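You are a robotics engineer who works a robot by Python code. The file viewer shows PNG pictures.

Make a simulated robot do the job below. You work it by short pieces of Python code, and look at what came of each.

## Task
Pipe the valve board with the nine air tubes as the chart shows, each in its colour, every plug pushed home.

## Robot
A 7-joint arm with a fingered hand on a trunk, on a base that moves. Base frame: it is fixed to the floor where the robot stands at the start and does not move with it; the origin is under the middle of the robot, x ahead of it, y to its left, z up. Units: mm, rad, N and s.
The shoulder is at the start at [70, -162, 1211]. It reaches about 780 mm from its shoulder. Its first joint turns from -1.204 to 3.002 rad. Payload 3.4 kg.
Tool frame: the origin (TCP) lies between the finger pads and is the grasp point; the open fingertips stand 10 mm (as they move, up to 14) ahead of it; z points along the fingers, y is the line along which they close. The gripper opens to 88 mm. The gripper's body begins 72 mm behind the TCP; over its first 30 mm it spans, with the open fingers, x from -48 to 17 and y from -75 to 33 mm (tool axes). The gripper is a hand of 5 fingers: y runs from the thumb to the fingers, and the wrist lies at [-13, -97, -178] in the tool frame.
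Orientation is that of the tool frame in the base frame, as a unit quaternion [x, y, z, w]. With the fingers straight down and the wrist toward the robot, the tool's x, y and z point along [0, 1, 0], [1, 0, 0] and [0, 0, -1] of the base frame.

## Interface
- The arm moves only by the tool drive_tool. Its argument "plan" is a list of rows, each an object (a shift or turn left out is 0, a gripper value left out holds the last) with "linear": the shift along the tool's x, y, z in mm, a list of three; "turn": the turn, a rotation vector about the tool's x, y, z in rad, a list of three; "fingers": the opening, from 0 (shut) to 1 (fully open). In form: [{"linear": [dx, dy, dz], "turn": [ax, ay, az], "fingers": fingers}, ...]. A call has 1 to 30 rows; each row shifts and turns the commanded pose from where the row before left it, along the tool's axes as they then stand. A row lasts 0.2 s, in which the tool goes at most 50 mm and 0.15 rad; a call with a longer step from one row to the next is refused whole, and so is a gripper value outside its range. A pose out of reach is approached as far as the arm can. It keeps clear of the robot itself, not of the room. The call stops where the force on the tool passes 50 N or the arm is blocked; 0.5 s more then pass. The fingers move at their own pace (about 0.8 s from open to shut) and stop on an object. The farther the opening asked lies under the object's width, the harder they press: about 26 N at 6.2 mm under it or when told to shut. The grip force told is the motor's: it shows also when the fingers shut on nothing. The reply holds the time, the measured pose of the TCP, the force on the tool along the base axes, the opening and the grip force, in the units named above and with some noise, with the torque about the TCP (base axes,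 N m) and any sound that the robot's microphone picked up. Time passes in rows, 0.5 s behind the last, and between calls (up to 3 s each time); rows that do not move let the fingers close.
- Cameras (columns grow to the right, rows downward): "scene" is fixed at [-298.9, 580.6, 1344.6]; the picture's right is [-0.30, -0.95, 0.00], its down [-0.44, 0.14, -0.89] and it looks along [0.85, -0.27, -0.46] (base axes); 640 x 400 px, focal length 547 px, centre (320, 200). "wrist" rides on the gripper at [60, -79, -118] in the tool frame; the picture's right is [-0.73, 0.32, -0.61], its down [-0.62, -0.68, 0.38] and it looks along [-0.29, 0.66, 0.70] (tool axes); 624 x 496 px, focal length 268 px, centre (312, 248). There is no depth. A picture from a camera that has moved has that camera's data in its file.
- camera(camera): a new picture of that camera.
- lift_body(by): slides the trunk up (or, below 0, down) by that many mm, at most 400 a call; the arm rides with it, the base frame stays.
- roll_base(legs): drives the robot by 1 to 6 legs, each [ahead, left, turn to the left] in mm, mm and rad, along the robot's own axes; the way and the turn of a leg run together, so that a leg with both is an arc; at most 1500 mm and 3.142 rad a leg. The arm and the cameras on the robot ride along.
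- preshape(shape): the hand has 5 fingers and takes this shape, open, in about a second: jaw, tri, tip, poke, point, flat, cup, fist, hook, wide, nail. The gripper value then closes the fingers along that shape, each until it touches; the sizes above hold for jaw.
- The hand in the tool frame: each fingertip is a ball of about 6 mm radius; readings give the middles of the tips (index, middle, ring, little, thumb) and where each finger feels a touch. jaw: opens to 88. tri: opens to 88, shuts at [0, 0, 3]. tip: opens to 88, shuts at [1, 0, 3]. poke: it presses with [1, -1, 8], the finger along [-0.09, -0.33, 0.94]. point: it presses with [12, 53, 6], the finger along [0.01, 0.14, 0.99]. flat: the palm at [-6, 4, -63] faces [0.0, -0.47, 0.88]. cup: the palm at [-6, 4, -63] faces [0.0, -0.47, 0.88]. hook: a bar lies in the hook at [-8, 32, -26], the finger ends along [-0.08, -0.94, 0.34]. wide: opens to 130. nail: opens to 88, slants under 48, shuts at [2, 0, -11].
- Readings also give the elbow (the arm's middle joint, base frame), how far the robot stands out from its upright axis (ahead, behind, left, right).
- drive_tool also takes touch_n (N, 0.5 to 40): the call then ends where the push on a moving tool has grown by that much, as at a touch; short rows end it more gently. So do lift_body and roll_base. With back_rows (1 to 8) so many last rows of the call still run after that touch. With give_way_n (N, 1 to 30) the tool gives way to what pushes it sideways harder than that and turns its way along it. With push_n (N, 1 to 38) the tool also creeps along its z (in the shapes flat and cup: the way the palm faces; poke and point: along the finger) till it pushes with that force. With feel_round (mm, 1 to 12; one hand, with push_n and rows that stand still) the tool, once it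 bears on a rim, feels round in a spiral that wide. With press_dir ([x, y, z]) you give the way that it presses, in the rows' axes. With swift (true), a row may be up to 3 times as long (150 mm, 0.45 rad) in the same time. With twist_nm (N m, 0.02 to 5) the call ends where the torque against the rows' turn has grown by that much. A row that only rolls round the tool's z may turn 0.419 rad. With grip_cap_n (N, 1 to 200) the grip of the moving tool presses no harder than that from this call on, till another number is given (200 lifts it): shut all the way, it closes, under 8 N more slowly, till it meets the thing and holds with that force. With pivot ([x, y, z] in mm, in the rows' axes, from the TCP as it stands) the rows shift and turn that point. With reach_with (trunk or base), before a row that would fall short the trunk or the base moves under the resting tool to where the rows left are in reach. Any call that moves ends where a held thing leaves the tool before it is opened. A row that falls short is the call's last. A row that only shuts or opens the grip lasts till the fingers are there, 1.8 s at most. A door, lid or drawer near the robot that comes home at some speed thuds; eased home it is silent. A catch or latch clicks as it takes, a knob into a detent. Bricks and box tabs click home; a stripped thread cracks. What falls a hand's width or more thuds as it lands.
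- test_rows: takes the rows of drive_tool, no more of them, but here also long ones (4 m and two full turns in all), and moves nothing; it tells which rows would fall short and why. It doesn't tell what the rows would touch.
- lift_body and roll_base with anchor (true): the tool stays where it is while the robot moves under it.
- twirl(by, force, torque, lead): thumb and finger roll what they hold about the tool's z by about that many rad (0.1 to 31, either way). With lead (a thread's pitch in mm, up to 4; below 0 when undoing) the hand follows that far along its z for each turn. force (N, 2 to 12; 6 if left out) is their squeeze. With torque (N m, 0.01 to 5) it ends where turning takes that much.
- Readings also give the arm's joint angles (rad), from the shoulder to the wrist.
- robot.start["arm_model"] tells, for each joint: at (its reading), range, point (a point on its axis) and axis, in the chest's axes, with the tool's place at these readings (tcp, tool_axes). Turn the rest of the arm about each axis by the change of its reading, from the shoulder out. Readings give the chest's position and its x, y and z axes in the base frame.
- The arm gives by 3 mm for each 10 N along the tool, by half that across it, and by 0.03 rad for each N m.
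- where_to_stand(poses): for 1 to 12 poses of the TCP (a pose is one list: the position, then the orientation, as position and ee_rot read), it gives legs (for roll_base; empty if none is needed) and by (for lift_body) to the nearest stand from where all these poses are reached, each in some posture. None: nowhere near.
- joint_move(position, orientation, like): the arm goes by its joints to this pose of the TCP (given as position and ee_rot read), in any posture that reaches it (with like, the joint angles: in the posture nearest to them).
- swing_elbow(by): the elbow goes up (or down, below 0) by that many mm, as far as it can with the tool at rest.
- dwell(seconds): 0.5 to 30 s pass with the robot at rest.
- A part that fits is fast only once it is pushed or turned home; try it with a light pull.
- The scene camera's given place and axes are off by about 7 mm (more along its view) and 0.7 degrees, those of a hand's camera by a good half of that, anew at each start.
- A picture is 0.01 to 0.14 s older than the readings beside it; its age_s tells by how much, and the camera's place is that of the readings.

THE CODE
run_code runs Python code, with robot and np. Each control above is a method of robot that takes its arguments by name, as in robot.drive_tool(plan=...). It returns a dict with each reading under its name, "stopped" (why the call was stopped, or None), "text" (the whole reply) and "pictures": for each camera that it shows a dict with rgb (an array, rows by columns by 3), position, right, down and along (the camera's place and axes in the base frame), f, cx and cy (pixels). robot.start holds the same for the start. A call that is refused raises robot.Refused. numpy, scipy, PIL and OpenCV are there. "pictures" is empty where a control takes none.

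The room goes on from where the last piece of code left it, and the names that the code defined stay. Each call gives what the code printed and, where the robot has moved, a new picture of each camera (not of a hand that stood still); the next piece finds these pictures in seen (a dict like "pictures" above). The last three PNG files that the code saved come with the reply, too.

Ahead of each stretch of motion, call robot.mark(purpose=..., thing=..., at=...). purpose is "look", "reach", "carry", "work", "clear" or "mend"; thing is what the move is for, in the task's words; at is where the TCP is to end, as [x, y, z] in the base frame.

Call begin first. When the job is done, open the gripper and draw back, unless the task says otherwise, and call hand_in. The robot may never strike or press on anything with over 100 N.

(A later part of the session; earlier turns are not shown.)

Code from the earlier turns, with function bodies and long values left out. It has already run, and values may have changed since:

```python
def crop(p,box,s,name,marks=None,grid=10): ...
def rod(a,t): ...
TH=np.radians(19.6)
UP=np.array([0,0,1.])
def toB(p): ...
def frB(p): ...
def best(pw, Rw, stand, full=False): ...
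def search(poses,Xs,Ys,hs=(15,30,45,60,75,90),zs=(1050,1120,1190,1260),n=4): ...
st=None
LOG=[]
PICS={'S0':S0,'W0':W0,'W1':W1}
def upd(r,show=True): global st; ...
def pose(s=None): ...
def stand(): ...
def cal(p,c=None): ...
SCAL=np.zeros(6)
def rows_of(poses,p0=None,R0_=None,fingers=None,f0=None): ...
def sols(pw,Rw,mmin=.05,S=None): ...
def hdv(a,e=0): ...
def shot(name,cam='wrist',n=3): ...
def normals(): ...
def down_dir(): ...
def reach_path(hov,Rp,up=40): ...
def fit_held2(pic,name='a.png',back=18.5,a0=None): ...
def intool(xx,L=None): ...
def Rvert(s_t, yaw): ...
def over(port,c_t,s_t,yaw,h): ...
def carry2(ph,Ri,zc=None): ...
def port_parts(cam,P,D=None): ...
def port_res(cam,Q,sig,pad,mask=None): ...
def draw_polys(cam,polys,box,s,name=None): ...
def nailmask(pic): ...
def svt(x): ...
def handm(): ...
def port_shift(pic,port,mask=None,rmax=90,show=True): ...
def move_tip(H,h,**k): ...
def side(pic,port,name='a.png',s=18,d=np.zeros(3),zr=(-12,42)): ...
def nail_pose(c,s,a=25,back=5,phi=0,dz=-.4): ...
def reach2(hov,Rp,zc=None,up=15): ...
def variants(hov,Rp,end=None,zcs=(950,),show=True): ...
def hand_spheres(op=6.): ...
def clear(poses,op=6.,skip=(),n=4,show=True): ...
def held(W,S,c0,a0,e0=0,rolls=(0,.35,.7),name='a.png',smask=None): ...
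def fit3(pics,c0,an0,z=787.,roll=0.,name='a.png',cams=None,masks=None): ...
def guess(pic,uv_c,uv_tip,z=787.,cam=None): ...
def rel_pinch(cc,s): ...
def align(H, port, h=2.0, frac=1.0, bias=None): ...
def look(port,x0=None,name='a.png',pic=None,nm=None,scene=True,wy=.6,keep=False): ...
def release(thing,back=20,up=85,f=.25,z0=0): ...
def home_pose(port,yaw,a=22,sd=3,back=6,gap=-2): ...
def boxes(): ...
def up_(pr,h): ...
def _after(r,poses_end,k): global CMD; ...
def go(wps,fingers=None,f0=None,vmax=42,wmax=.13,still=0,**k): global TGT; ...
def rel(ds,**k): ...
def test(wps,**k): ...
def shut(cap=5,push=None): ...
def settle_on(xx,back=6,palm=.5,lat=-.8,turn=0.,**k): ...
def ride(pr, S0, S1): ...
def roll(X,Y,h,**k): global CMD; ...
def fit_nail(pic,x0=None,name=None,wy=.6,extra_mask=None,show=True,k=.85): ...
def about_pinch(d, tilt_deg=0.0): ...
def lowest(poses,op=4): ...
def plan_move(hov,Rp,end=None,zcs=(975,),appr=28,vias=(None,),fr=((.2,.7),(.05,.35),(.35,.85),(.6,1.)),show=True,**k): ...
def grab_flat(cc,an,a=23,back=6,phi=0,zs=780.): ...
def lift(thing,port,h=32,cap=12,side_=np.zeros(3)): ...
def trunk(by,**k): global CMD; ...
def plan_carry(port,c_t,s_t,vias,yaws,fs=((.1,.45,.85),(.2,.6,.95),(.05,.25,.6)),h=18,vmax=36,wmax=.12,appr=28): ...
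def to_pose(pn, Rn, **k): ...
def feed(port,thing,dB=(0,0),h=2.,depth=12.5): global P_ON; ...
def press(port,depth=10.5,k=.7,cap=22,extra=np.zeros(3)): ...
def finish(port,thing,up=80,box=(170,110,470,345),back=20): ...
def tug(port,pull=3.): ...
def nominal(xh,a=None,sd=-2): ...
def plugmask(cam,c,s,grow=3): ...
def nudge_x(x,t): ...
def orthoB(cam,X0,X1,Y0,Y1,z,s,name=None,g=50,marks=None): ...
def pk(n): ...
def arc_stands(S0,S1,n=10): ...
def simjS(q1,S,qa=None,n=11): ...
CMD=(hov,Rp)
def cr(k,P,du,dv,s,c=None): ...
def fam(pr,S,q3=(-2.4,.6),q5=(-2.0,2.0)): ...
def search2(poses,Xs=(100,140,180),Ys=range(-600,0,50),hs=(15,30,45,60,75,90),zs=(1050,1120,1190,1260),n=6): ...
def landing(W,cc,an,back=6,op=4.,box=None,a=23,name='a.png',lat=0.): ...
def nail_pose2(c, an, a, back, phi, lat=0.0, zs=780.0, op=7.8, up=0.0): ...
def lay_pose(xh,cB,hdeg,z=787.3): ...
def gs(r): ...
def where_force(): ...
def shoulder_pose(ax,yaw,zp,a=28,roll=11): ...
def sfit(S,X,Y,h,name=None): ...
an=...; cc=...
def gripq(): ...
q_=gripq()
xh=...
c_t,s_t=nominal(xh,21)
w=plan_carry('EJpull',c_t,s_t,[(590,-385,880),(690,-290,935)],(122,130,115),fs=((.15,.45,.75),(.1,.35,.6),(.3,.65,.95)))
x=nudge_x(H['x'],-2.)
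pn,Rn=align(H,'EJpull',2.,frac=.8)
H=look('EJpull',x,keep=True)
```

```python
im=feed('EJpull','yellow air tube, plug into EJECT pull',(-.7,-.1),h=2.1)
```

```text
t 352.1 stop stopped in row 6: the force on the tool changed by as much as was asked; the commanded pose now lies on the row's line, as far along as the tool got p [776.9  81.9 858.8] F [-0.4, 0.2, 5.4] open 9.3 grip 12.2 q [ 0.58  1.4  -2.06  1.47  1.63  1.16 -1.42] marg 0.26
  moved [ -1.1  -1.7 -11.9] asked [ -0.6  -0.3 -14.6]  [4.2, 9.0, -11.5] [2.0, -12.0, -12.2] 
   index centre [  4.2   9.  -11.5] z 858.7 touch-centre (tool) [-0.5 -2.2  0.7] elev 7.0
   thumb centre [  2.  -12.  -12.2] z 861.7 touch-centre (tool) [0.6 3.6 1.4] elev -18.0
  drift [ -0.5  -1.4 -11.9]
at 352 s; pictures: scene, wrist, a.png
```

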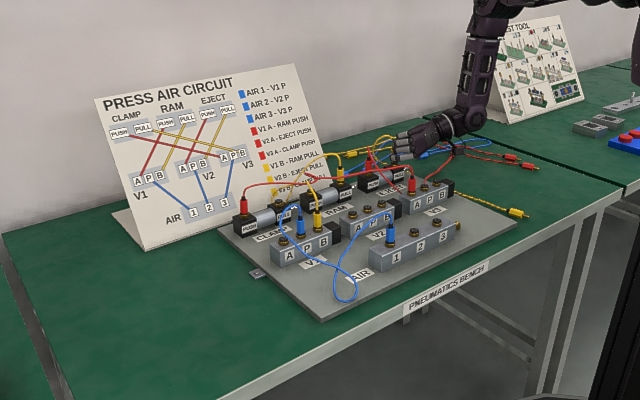

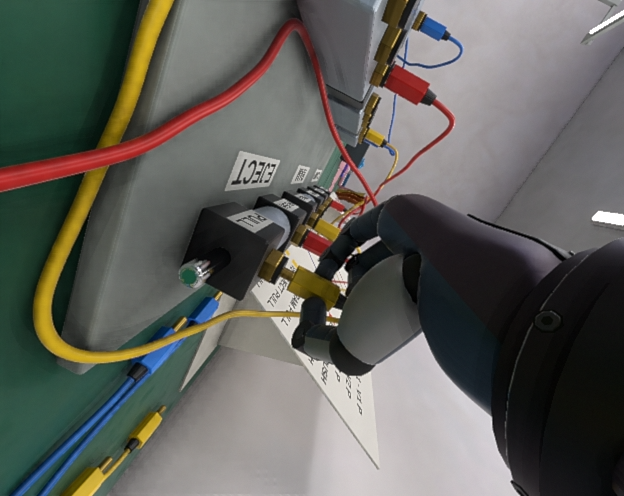

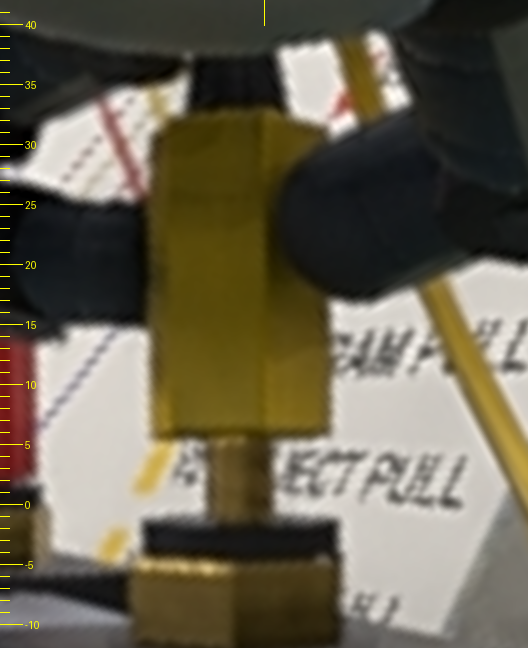

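```python
def press2(port,depth,roll=8.,k=.7,cap=24,extra=np.zeros(3)):
    c,Rc=CMD;d=(P_ON-pose()[0])*k+extra;d[2]=0
    t=np.array(st['fingertips']);m=t[0]*.75+t[4]*.25;kx=np.cross(Rc[:,1],UP);kx/=np.linalg.norm(kx)
    sg=1 if (rod(kx,.1)@Rc)[2,1]>Rc[2,1] else -1
    P=[]
    for a_,u in((.5,.2),(.9,.45),(1,.72),(1,1)):
        Rn=rod(kx,sg*np.radians(roll)*min(1,u*1.3))@Rc;P.append((c+Rc@m-Rn@m+d*a_+[0,0,-depth*u],Rn))
    clear([(P[-1][0]+[0,0,5],P[-1][1])],op=0,skip=(port,),n=2)
    r=upd(robot.drive_tool(plan=rows_of(P,c,Rc,fingers=0),grip_cap_n=cap));_after(r,P[-1],{});print('  heard',st.get('heard'));normals()
    W=shot('W%d'%len(LOG));return side(W,port,'a.png',12)
im=press2('EJpull',7+(20-5.4)*.42)
```

```text
clearance [(16.7, 'EJ', 'ttip', 0), (23.6, 'table', 'cam', 0)]
t 353.1 stop None p [777.9  82.5 849.9] F [-1.5, -3.5, 15.3] open 7.9 grip 24.3 q [ 0.45  1.31 -1.97  1.3   1.58  1.29 -1.23] marg 0.13
  heard snap
   index centre [  3.2   8.8 -11.4] z 851.9 touch-centre (tool) [ 0.2 -2.9 -0.5] elev -6.0
   thumb centre [ -1.1  -9.6 -12.9] z 854.5 touch-centre (tool) [0.2 2.5 0.1] elev 1.0
at 353 s; pictures: scene, wrist, a.png
```

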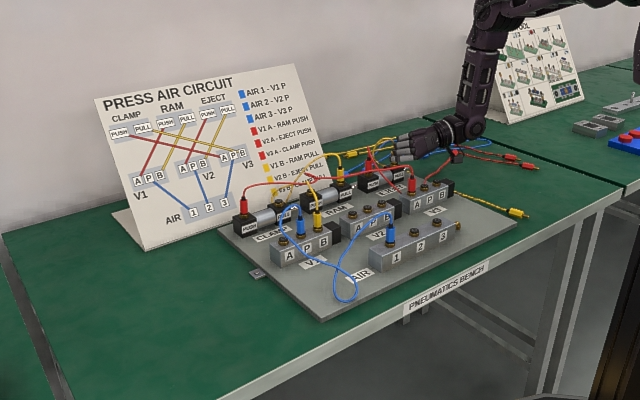

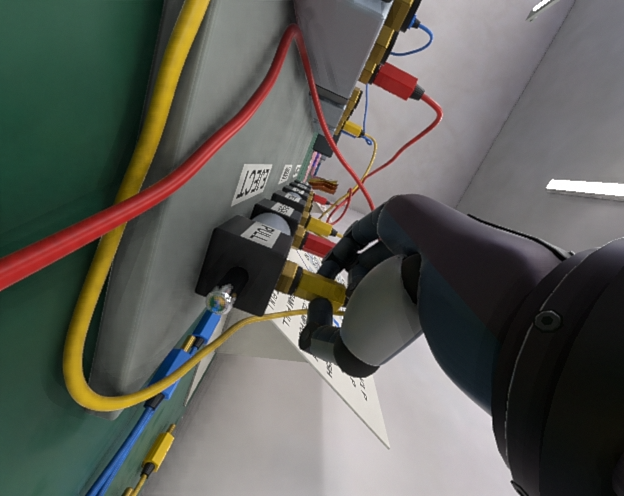

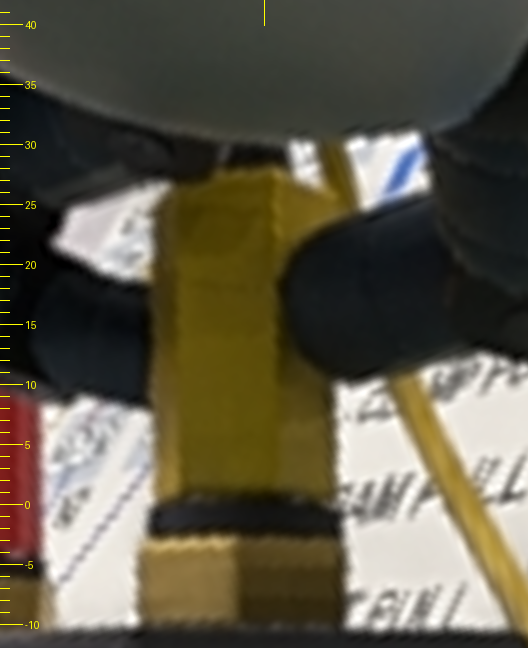

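```python
W,S=finish('EJpull','yellow air tube, plug in EJECT pull',up=70,box=(330,100,560,250))
orthoB(cal(S,SCAL),420,1060,-640,-80,785,1.6,'c.png')
```

```text
t 354.2 stop None p [776.6  82.9 852.6] F [-0.8, -2.6, -0.5] open 7.3 grip 23.9 q [ 0.45  1.33 -1.96  1.34  1.58  1.28 -1.25] marg 0.14
  moved [-1.3  0.4  2.7] asked [-0.4 -0.9  8.6]  [2.3, 8.2, -11.2] [-0.1, -11.1, -13.1] 
t 354.6 stop None p [776.6  83.  852.9] F [-0.4, -3.9, -3.1] open 7.3 grip 24.0 q [ 0.45  1.34 -1.96  1.34  1.57  1.27 -1.25] marg 0.14
  moved [0.  0.1 0.3] asked [0.  0.  1.4]  [2.3, 8.2, -11.2] [0.8, -10.5, -12.0] 
t 356.5 stop None p [763.2  63.2 924.3] F [-0.4, 0.4, -0.3] open 22.5 grip 0.1 q [ 0.48  1.6  -1.92  1.7   1.52  1.21 -1.36] marg 0.2
  moved [-13.4 -19.8  71.4] asked [-13.9 -19.6  70. ]  [1.9, 16.4, -9.8] [2.7, -17.9, -10.6] 
None None
at 356 s; pictures: scene, wrist, a.png, b.png, c.png
```

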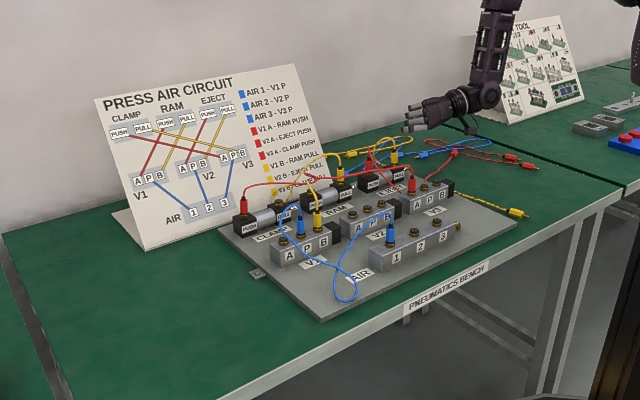

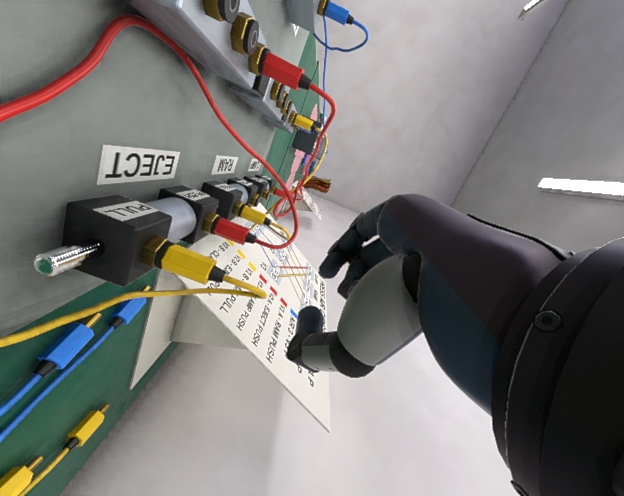

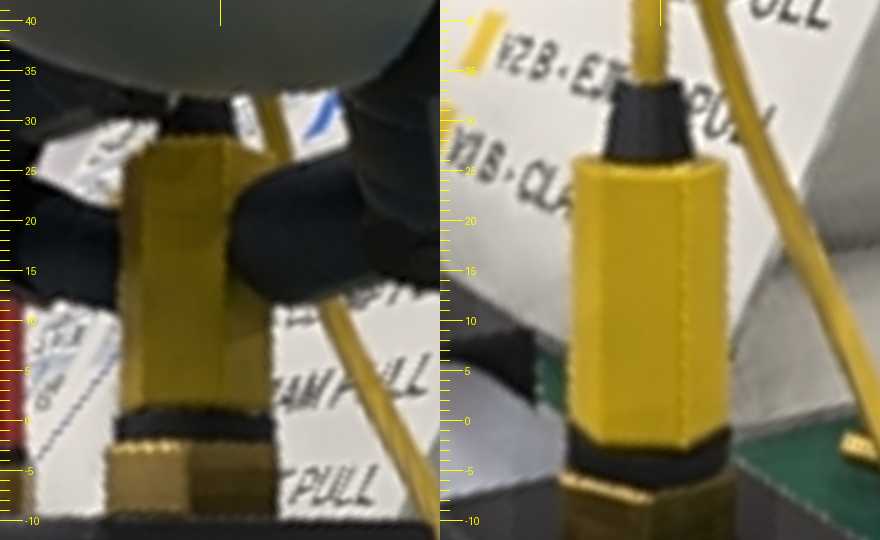

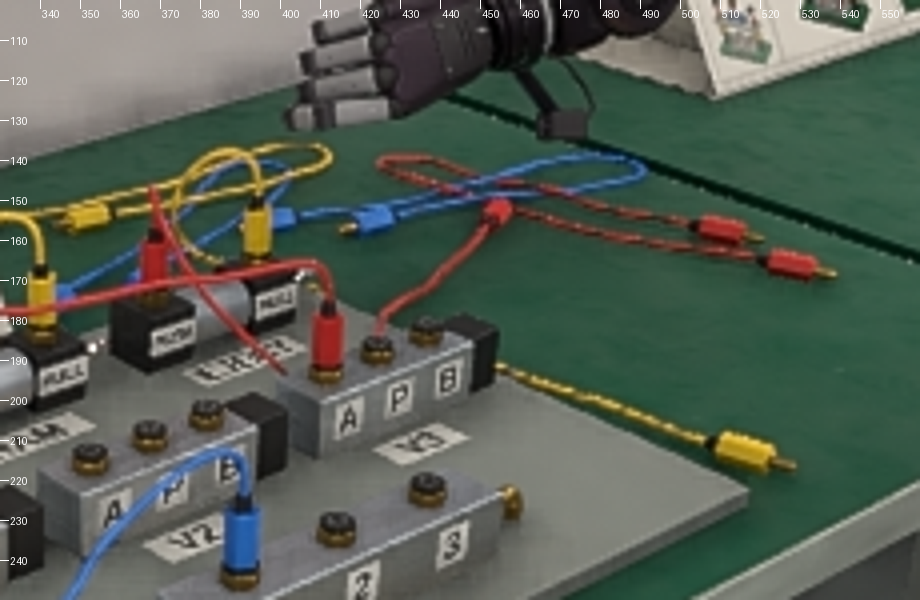

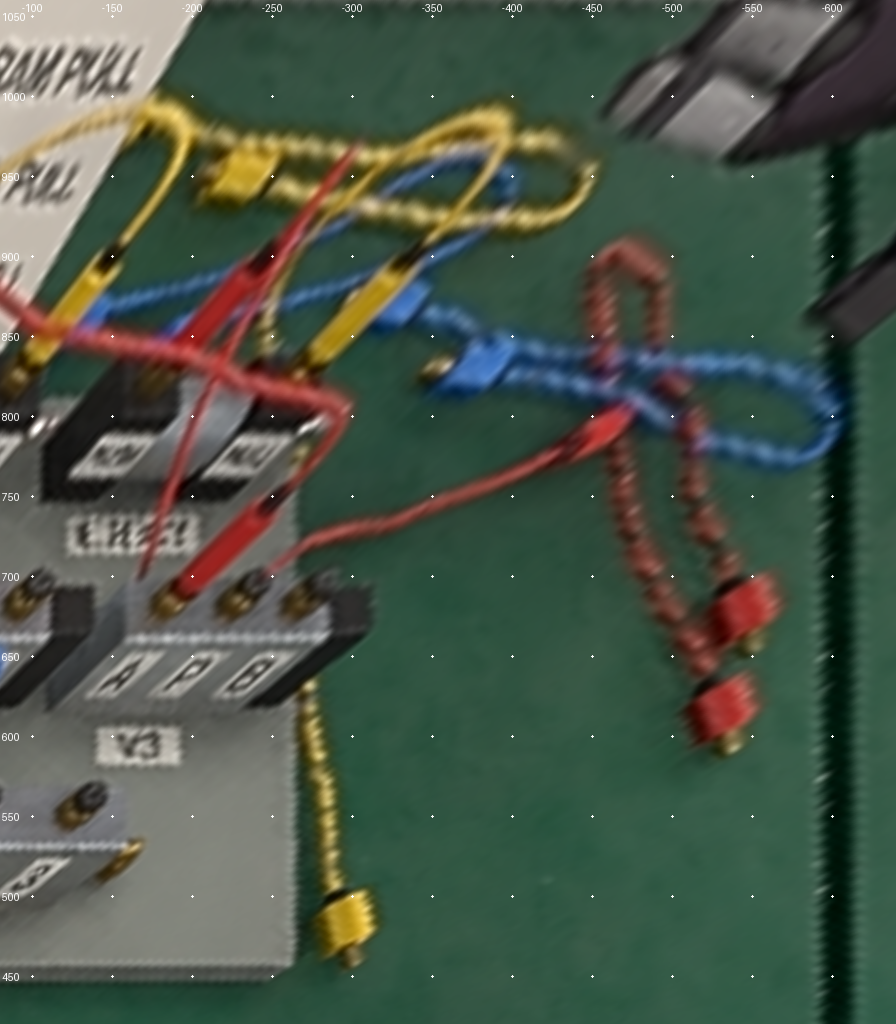

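```python
cc,an=sfit(S,786,-446,-65,'a.png')
g,Rp=nail_pose(cc,hdv(an),23,6);print(fam((g,Rp),stand()))
w=plan_move(g+[0,0,30],Rp,[(g,Rp)],zcs=(925,),appr=22)
```

```text
lying [ 898.  -158.4] heading -73.9 cost 34.2
  bench [ 792.8 -450.4  787. ] -93.5
(-9, None)
925 None 0.2 0.7 17 would fall short: row 13, 14, 15, 16, 17 (row 13: joint 6 at its end (1 is at the shoulder); short by 15.0 mm and 0.052 rad; no cl
925 None 0.05 0.35 17 would fall short: row 12, 13, 14, 15, 16, 17 (row 12: joint 6 at its end (1 is at the shoulder); short by 4.0 mm and 0.035 rad; no
925 None 0.35 0.85 18 would fall short: row 13, 14, 15, 16, 17, 18 (row 13: joint 6 at its end (1 is at the shoulder); short by 6.0 mm and 0.035 rad; no
925 None 0.6 1.0 20 would fall short: row 14, 15, 16, 17, 18, 19, 20 (row 14: joint 1, 6 at its end (1 is at the shoulder); short by 11.0 mm and 0.07
at 356 s; pictures: scene, wrist, a.png
```

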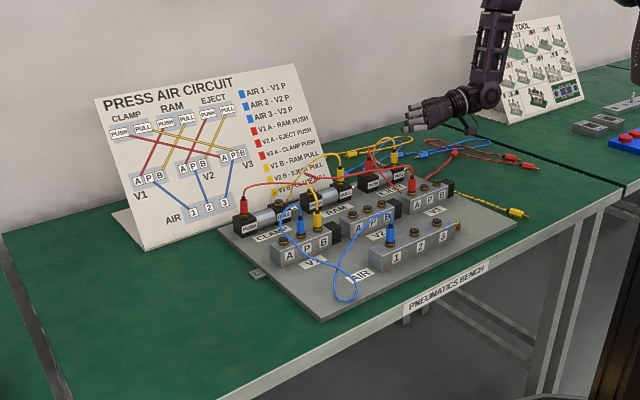

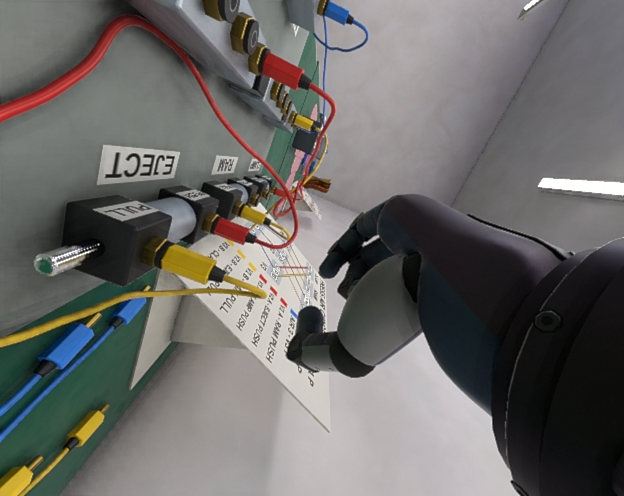

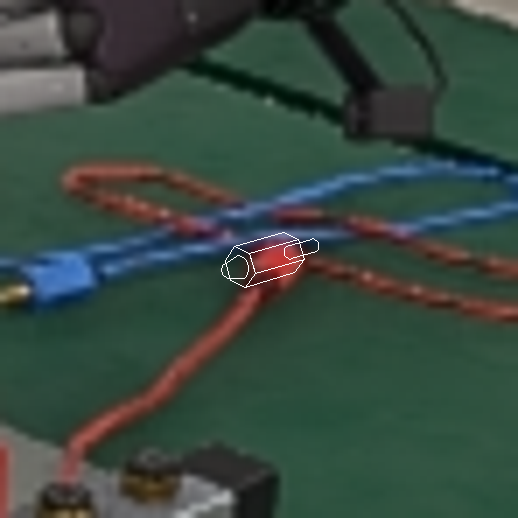

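```python
c4=frB(np.array([787,-445,787.]))
for h in(-45,-55,-65,-75):
    pr=nail_pose(c4,hdv(np.radians(h)+TH),23,6);print(h,'here',[round(best(*pr,(180,-290,np.radians(68),z)),2) for z in(1050,1120,1190,1260,1330)])
    search([pr],(150,190),range(-600,0,50),hs=(30,45,60,75,90,105),zs=(1000,1050,1120,1190,1260,1330),n=3)
```

```text
-45 here [np.float64(0.56), np.float64(0.47), np.float64(0.42), np.float64(0.36), -9]
   (0.76, 190, -150, 75, 1050, [0.76])
   (0.75, 190, -200, 75, 1000, [0.75])
   (0.74, 190, -50, 60, 1000, [0.74])
-55 here [np.float64(0.47), np.float64(0.38), np.float64(0.29), np.float64(0.12), -9]
   (0.6, 190, -200, 75, 1050, [0.6])
   (0.59, 190, -150, 75, 1050, [0.59])
   (0.59, 190, -250, 75, 1050, [0.59])
-65 here [np.float64(0.32), np.float64(0.27), np.float64(0.17), -9, -9]
   (0.4, 190, -150, 60, 1050, [0.4])
   (0.4, 190, -200, 75, 1050, [0.4])
   (0.39, 190, -250, 75, 1050, [0.39])
-75 here [np.float64(0.15), np.float64(0.12), np.float64(-0.01), -9, -9]
   (0.21, 190, -200, 60, 1050, [0.21])
   (0.2, 190, -250, 75, 1050, [0.2])
   (0.2, 190, -250, 60, 1050, [0.2])
at 356 s; pictures: none, as the robot has not moved
```

```python
an=np.radians(-60)+TH;cc=c4
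g,Rp=nail_pose(cc,hdv(an),21,6)
Sx=list(stand());Sx[3]=1090
Q,e,m=sols(g,Rp,S=Sx)
for q,ee,mm in list(zip(Q,e,m))[::max(1,len(Q)//14)]: print('    ',q.round(2),toB(ee).round(),round(mm,2))
dz=stand()[3]-1090
w=plan_move(g+[0,0,30+dz],Rp,[(g+[0,0,dz],Rp)],zcs=(985,),appr=0)
```

```text
[ 1.64  0.85  2.24  1.21 -2.8  -1.02  2.52] [ 654. -203. 1086.] 0.06
     [ 1.23  0.68  1.96  1.21 -2.14 -1.27  2.18] [ 631. -172. 1006.] 0.14
     [ 1.4   0.74  2.08  1.21 -2.38 -1.15  2.29] [ 641. -178. 1040.] 0.26
     [ 1.56  0.81  2.19  1.21 -2.66 -1.06  2.43] [ 650. -193. 1071.] 0.21
     [ 1.72  0.9   2.28  1.21  0.19  1.   -0.53] [ 657. -215. 1098.] 0.28
     [ 1.89  0.99  2.37  1.21 -0.12  1.   -0.34] [ 661. -244. 1119.] 0.19
     [ 2.07  1.09  2.44  1.21 -0.42  1.04 -0.16] [ 662. -278. 1132.] 0.13
     [ 2.28  1.2   2.47  1.21 -0.7   1.13 -0.01] [ 660. -313. 1136.] 0.1
     [ 2.56  1.3   2.43  1.21 -0.95  1.25  0.11] [ 655. -349. 1132.] 0.14
     [ 1.15  0.66  1.9   1.21  1.12  1.34 -1.  ] [ 625. -173.  989.] 0.07
     [ 1.31  0.71  2.02  1.21  0.89  1.21 -0.91] [ 636. -174. 1023.] 0.2
     [ 1.48  0.77  2.13  1.21  0.63  1.1  -0.79] [ 646. -184. 1056.] 0.31
     [-1.07  2.05 -0.7   1.21 -0.42  1.04 -0.16] [ 662. -278. 1132.] 0.08
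     [-0.86  1.94 -0.67  1.21 -0.7   1.13 -0.01] [ 660. -313. 1136.] 0.29
     [-0.58  1.84 -0.72  1.21 -0.95  1.25  0.11] [ 655. -349. 1132.] 0.17
985 None 0.2 0.7 19 every row is in reach
  clearance [(52.1, 'EJpullboot', 'itip', 0), (67.7, 'EJpull', 'itip', 0), (88.3, 'EJpushboot', 'iDIP', 0), (95.5, 'EJpush', 'iDIP', 0)]
   lowest over board [ 928.  944.  959.  971.  972. 1019. 9999. 9999. 9999. 9999. 9999. 9999. 9999. 9999. 9999. 9999. 9999. 9999.]
at 356 s; pictures: scene, wrist
```

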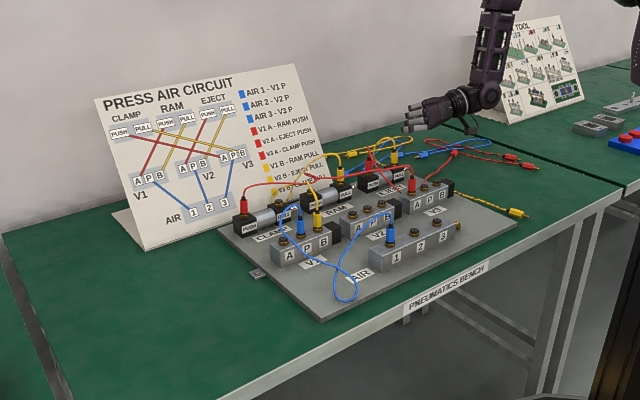

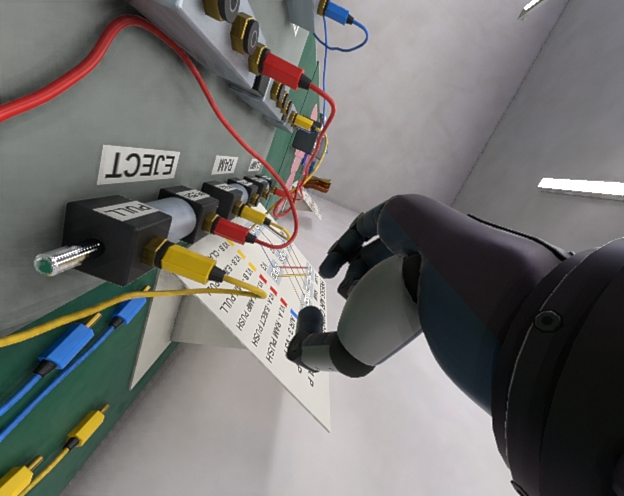

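```python
robot.mark(purpose='reach',thing='red air tube, plug for V2 A',at=g.tolist())
go([w[0],w[1],w[3]],fingers=.27)
W=shot('W%d'%len(LOG));orthoB(cal(W),680,920,-560,-320,784,3.5,'a.png',g=20)
```

```text
t 360.6 stop None p [ 888.3 -152.   986.5] F [0.2, -0.1, -0.1] open 23.1 grip 0.0 q [-0.88  2.09 -0.83  1.29 -0.48  1.06 -0.13] marg 0.27
  err [ 1.1  1.5 -0.9] [-3. -1.  3.] elbow [ 661. -281. 1347.]
at 361 s; pictures: scene, wrist, a.png
```

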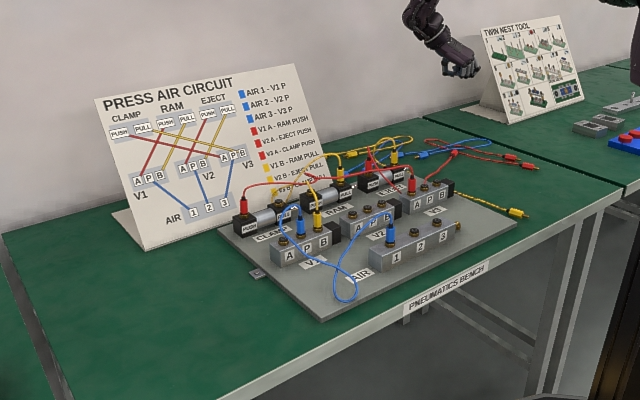

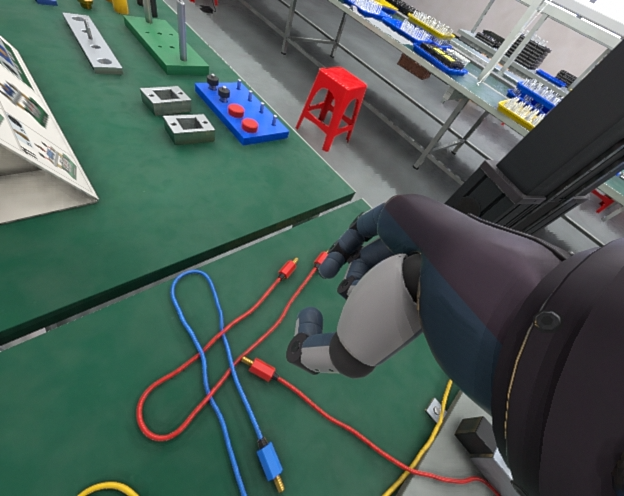

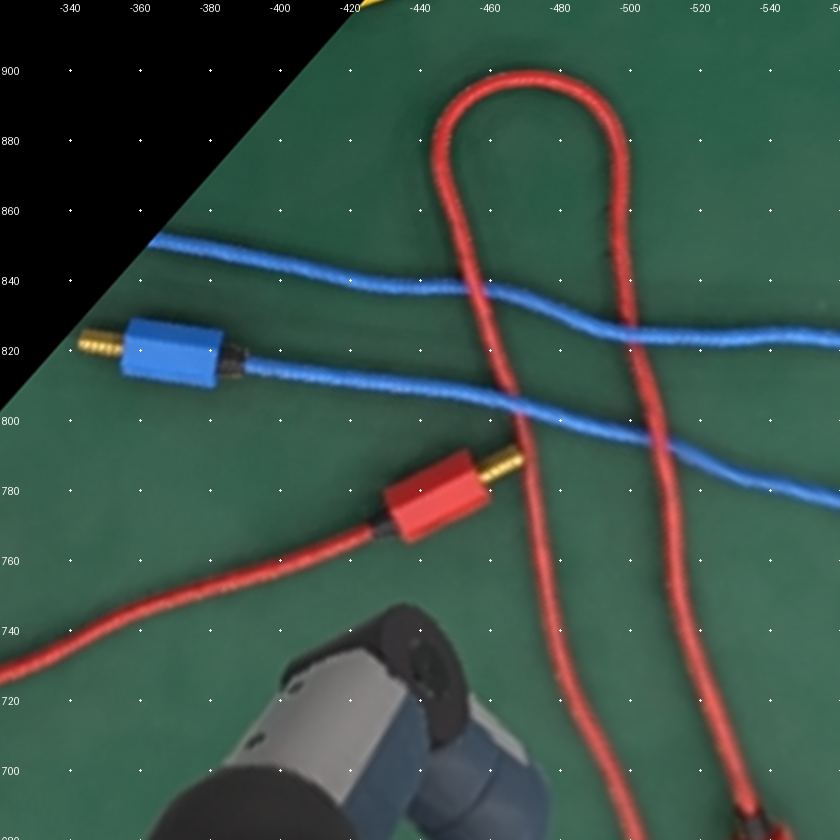

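```python
trunk(-180)
W=shot('W%d'%len(LOG));cc,an=fit3([W],frB(np.array([779,-445,787.])),np.radians(-66)+TH,name='b.png');print(toB(cc).round(1),np.degrees(an-TH))
landing(W,cc,an,op=7.8,a=21)
g,Rp=nail_pose(cc,hdv(an),21,6);test([(g,Rp)],vmax=11,wmax=.06)
```

```text
t 363.5 stop None p [ 888.1 -152.1  806.8] F [-0.5, 0.1, 0.1] open 23.1 grip 0.1 q [-0.87  2.09 -0.83  1.29 -0.5   1.07 -0.13] marg 0.28
lying [ 883.4 -156.7] heading -43.0 cost 12.4
[ 779.7 -443.9  787. ] -62.5534196549619
4 every row is in reach
at 363 s; pictures: scene, wrist, b.png, a.png
```

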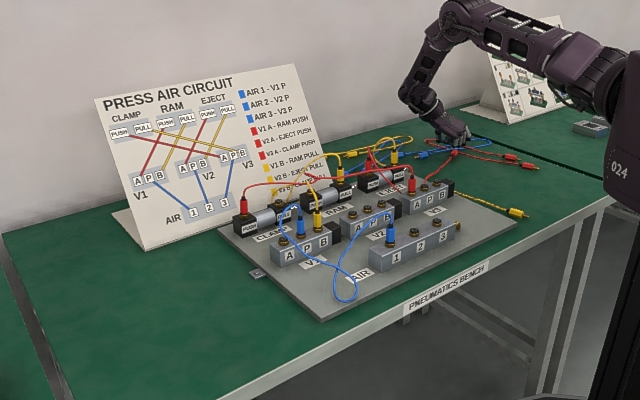

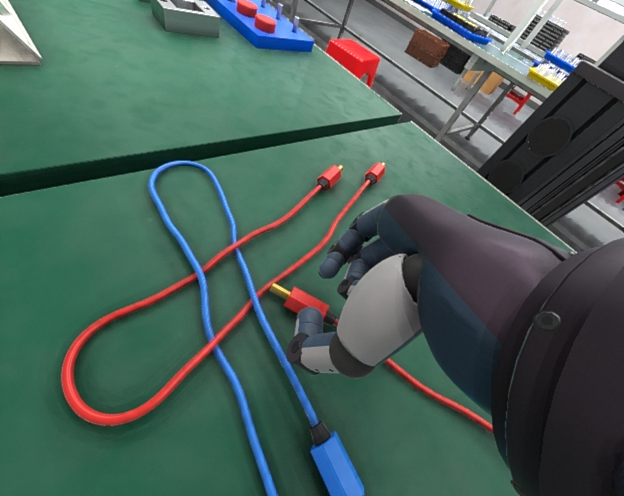

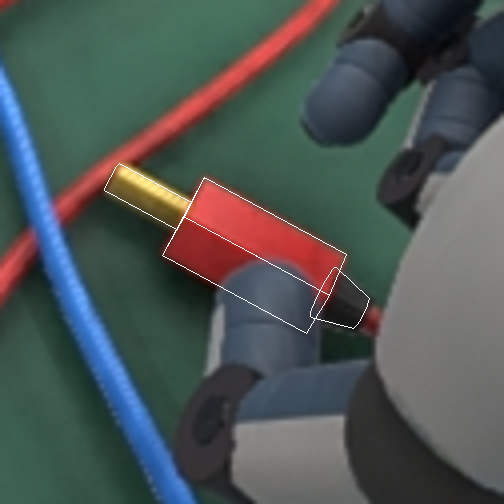

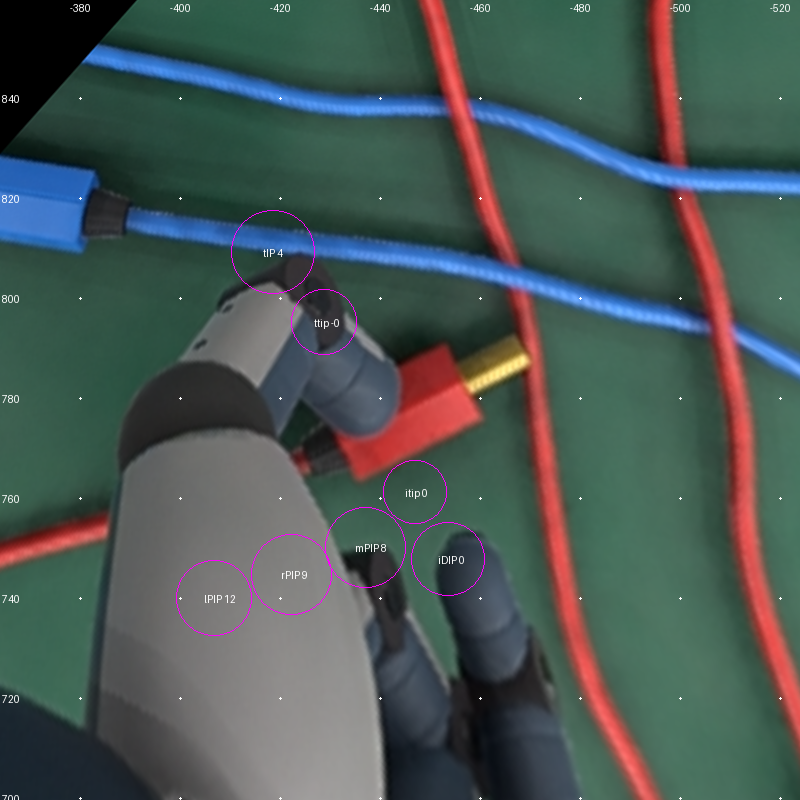

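```python
def grab2(cc,an,a=23,back=6,phi=0,zs=780.,zmax=1.5,lat=-.6):
    c=np.array([cc[0],cc[1],zs+7.]);g,Rp=nail_pose(c,hdv(an),a,back,phi);g=g+Rp[:,1]*lat
    r=go([(g+[0,0,1.],Rp)],vmax=11,wmax=.06);rel_pinch(c,hdv(an))
    r=upd(robot.drive_tool(plan=[{'linear':[0,0,0]}]*2,push_n=3.,press_dir=down_dir()));_after(r,None,{});d=rel_pinch(c,hdv(an));print(st.get('touch'))
    if d[2]>zmax and not(st.get('touch') and st['touch'][0] is not None): print('NOT DOWN');where_force();return False
    shut(5,3.);q_=gripq();print('sum of normals',q_);return q_ is not None and -27<q_<38
if grab2(cc,an,a=21): xh=lift('red air tube, plug for V2 A','V2A')
```

```text
t 364.6 stop None p [ 879.5 -154.1  776. ] F [-0.9, 0.6, 0.3] open 23.1 grip 0.0 q [-0.88  1.97 -0.69  1.25 -0.64  1.11  0.01] marg 0.28
  err [-1.   0.3 -0.7] [-3.  5.  2.] elbow [ 663. -306. 1142.] 
pinch along -6.1 lat -0.0 up -0.7 tips z [np.float64(785.9), np.float64(786.8)]
t 365.3 stop None p [ 879.5 -154.2  775.5] F [0.5, 0.7, 3.0] open 23.5 grip 0.1 q [-0.88  1.97 -0.69  1.25 -0.64  1.11  0.01] marg 0.27
pinch along -6.6 lat 0.6 up 0.2 tips z [np.float64(787.3), np.float64(787.2)]
[[-2.1, 14.0, -4.8], None, None, None, [-2.4, -18.9, -4.2]]
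t 366.2 stop None p [ 879.4 -153.   774.6] F [-0.6, -0.1, 2.2] open 15.2 grip 5.1 q [-0.88  1.97 -0.69  1.25 -0.64  1.11  0.01] marg 0.27
   [1.7, 11.5, -11.0] [1.9, -14.9, -12.1]
   index centre [  1.7  11.5 -11. ] z 785.5 touch-centre (tool) [-0.8 -2.8  2.1] elev -39.0
   thumb centre [  1.9 -14.9 -12.1] z 786.5 touch-centre (tool) [-1.9  1.   2.5] elev -66.0
sum of normals -105.03001551119681
at 367 s; pictures: scene, wrist
```

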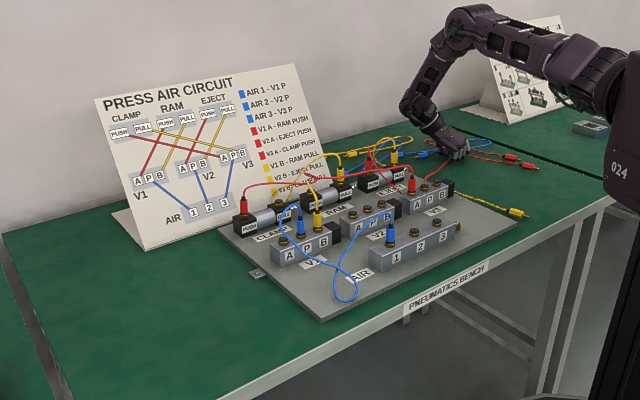

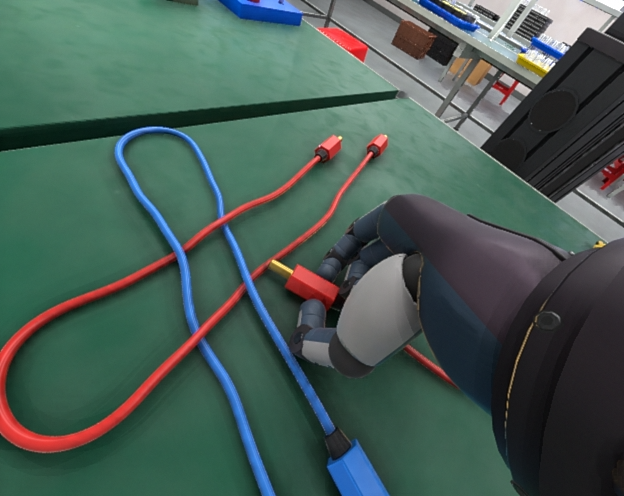

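```python
xh=lift('red air tube, plug for V2 A','V2A')
```

```text
t 367.9 stop None p [ 880.7 -154.2  807.1] F [0.4, 0.6, -0.2] open 10.0 grip 5.3 q [-0.76  2.04 -0.83  1.3  -0.6   1.12 -0.03] marg 0.29
  moved [ 1.3 -1.2 32.5] asked [ 0.  0. 32.]  [2.4, 10.4, -10.1] [1.5, -12.5, -10.7] 
   index centre [  2.4  10.4 -10.1] z 817.4 touch-centre (tool) [-0.2 -4.6 -0.9] elev 9.0
   thumb centre [  1.5 -12.5 -10.7] z 817.6 touch-centre (tool) [-0.1  3.8  1.1] elev -15.0
held c [ 7.9 -0.2 -9. ] a 18.0 side -0.5 roll 16.0 ahead 6.1 off [-0.6  0.5] cost [np.float64(10.9), np.float64(10.9), np.float64(10.9), np.float64(10.9)] tips [[33.1, -0.5, -0.8], [33.1, -0.4, -0.8], [33.1, -0.5, -0.8]]
   ray correction 0.8
at 368 s; pictures: scene, wrist, a.png
```

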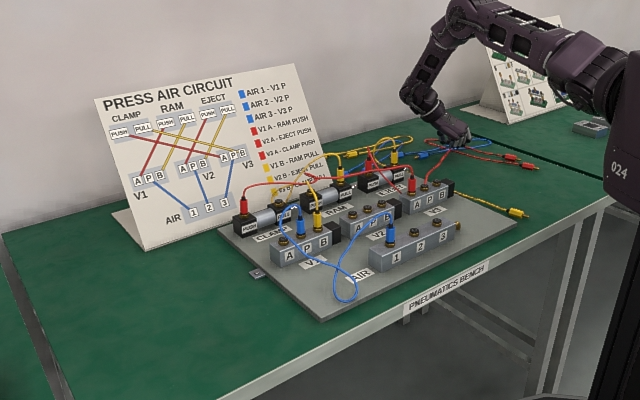

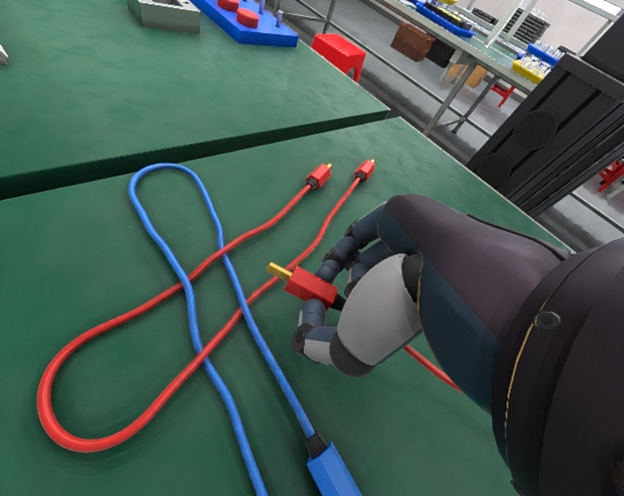

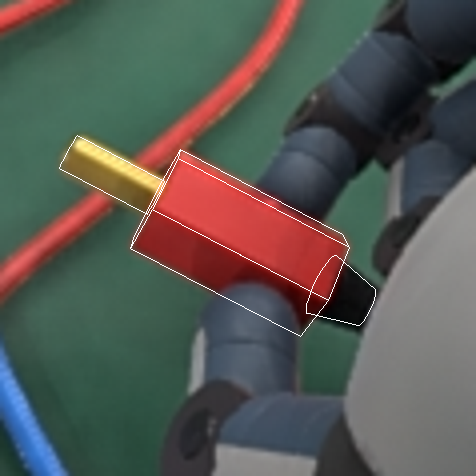

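```python
trunk(175)
c_t,s_t=nominal(xh,20)
w=plan_carry('V2A',c_t,s_t,[(740,-330,1000),(705,-150,990),(670,0,960)],(122,128,116),fs=((.25,.65,.95),(.15,.5,.85),(.35,.85,1.)))
```

```text
t 370.4 stop None p [ 882.  -154.4  979.8] F [-0.3, 0.6, 0.0] open 10.0 grip 5.4 q [-0.76  2.04 -0.84  1.3  -0.59  1.12 -0.04] marg 0.29
122 (0.25, 0.65, 0.95) 22 every row is in reach
  clearance [(29.9, 'V3Aboot', 'cam', 18), (32.2, 'AIR', 'cam', 20), (32.2, 'V3A', 'cam', 20), (36.5, 'V3', 'cam', 20)]
   lowest over board [9999. 9999. 9999. 9999. 9999. 9999. 1028. 1006.  990.  988.  986.  984.  979.  973.  968.  960.  939.  915.  888.  859.  843.]
  clearance [(10.6, 'V2P', 'tIP', 0), (16.7, 'AIR', 'cam', 0), (17.0, 'board', 'cam', 0), (19.5, 'V2', 'ttip', 0)]
at 371 s; pictures: scene, wrist
```

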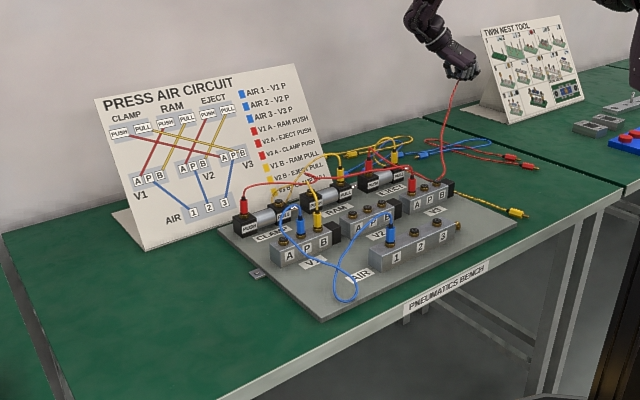

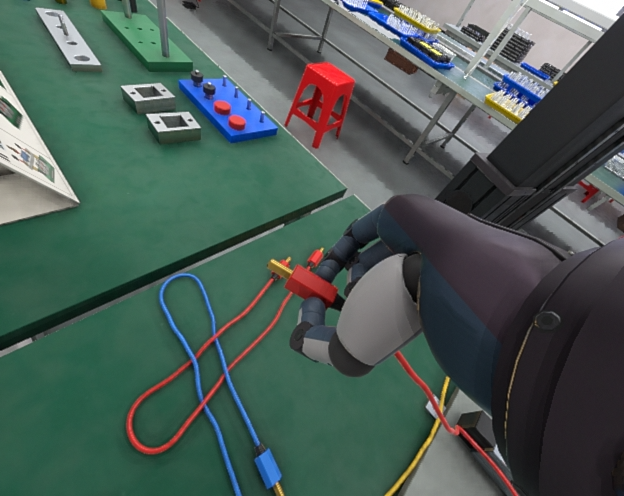

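```python
w=plan_carry('V2A',c_t,s_t,[(740,-330,1000),(705,-140,995),(645,25,965)],(122,),fs=((.25,.65,.97),))
go(w,vmax=36,wmax=.12);normals()
H=look('V2A',xh)
crop(PICS['S%d'%len(LOG)],(270,130,480,270),5,'b.png')
```

```text
122 (0.25, 0.65, 0.97) 22 every row is in reach
  clearance [(32.2, 'AIR', 'cam', 20), (32.2, 'V3A', 'cam', 20), (36.5, 'V3', 'cam', 20), (37.3, 'AIR3', 'cam', 20)]
   lowest over board [9999. 9999. 9999. 9999. 9999. 9999. 1030. 1008.  993.  991.  990.  989.  985.  979.  974.  969.  950.  928.  893.  859.  843.]
  clearance [(10.6, 'V2P', 'tIP', 0), (16.7, 'AIR', 'cam', 0), (17.0, 'board', 'cam', 0), (19.5, 'V2', 'ttip', 0)]
t 375.5 stop None p [577.2 258.8 887.4] F [0.7, 0.6, -0.2] open 7.4 grip 5.6 q [ 1.01  1.04 -2.09  1.81 -0.88 -1.09  1.04] marg 0.32
  err [0.2 1.  1.2] [ 1. -1. -3.] elbow [ 642. -251. 1160.] 
   index centre [ 5.   9.4 -9.9] z 886.4 touch-centre (tool) [ 0.1 -3.3 -1. ] elev 2.0
   thumb centre [  1.6 -12.4 -12. ] z 889.5 touch-centre (tool) [1.8 3.1 1.6] elev -33.0
held c [ 8.8 -0.5 -8.6] a 12.5 side 1.3 roll 16.0 ahead 5.8 off [-0.5 -1.1] cost [np.float64(12.3), np.float64(12.4), np.float64(14.4)] tips [[34.6, 0.1, -2.9], [34.6, 0.1, -2.9], [34.9, -0.4, -3.2]]
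   ray correction -0.3
port shift [-1.8  0.5  0.7] ['V1B', 'V2A', 'V2P', 'V2B'] cost 13.3
tip-port (bench) [-1.6  0.1 17.7] axis [-0.14 -0.02 -0.99] tilt 8.1
at 376 s; pictures: scene, wrist, a.png, b.png
```

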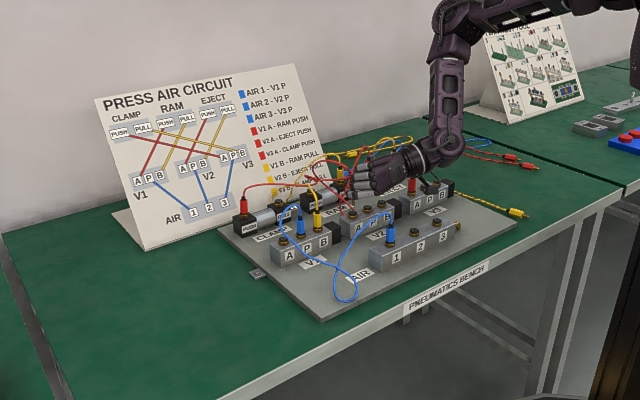

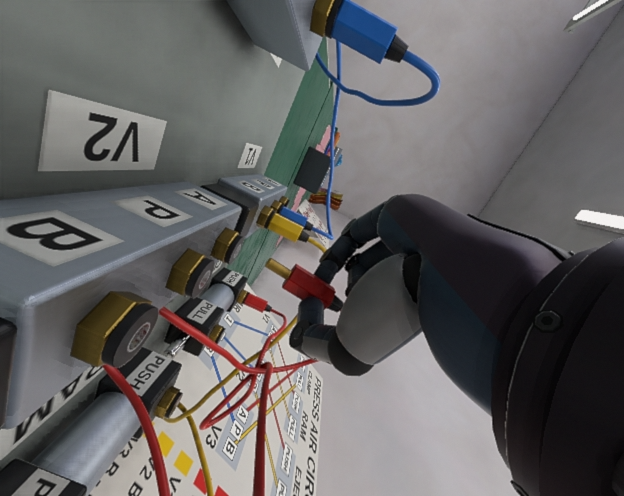

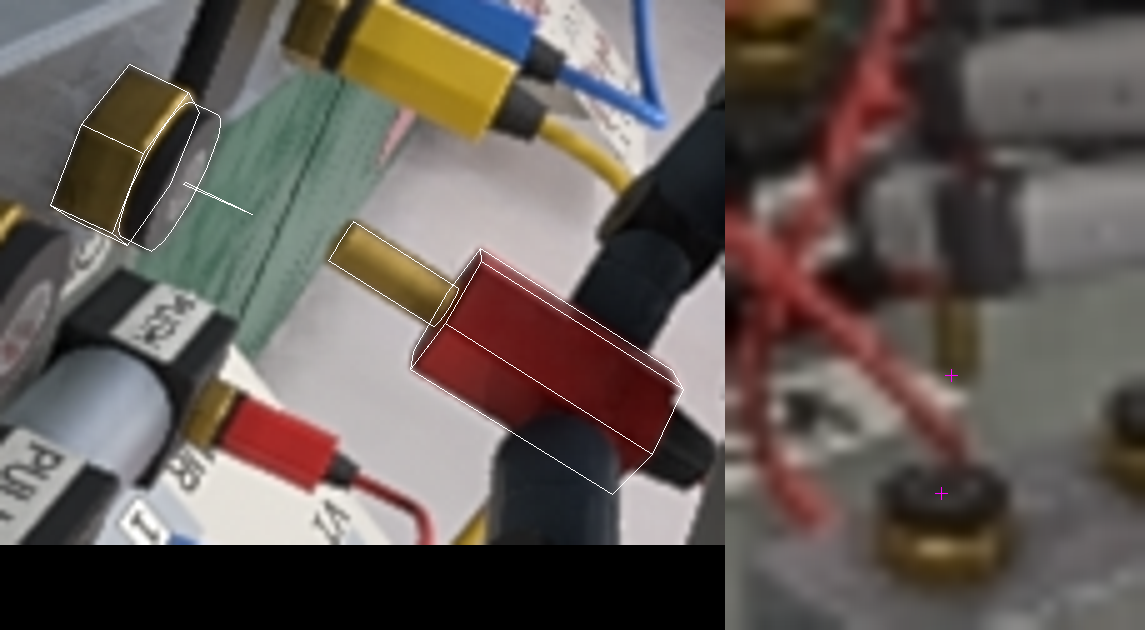

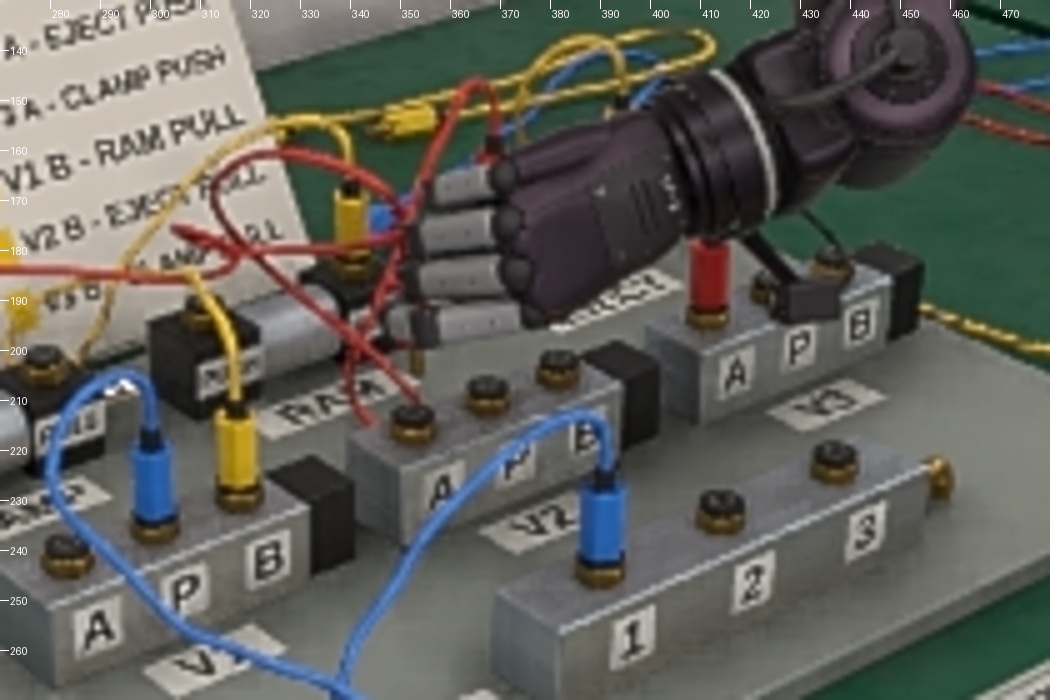

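```python
pn,Rn=align(H,'V2A',2.,frac=.3);to_pose(pn,Rn,vmax=9,wmax=.08)
H=look('V2A',H['x'])
```

```text
t 376.8 stop None p [576.8 259.6 874.3] F [0.7, 0.4, 0.0] open 8.0 grip 5.0 q [ 0.96  1.   -2.09  1.74 -0.91 -1.13  1.05] marg 0.28
  err [-0.6  1.3  2.5] [ 4. -0.  0.] elbow [ 641. -238. 1148.] 
held c [ 9.1 -0.9 -9.1] a 14.6 side 2.8 roll -29.0 ahead 6.2 off [-0.5 -0.2] cost [np.float64(13.0), np.float64(13.2), np.float64(14.1)] tips [[34.7, 0.4, -2.4], [34.2, 1.5, -1.1], [34.4, 1.1, -1.4]]
   ray correction 0.4
port shift [-1.8  0.3  0.9] ['V1B', 'V2A', 'V2P', 'V2B'] cost 16.1
tip-port (bench) [0.2 2.6 3.7] axis [-0.08  0.03 -1.  ] tilt 4.9
at 377 s; pictures: scene, wrist, a.png
```

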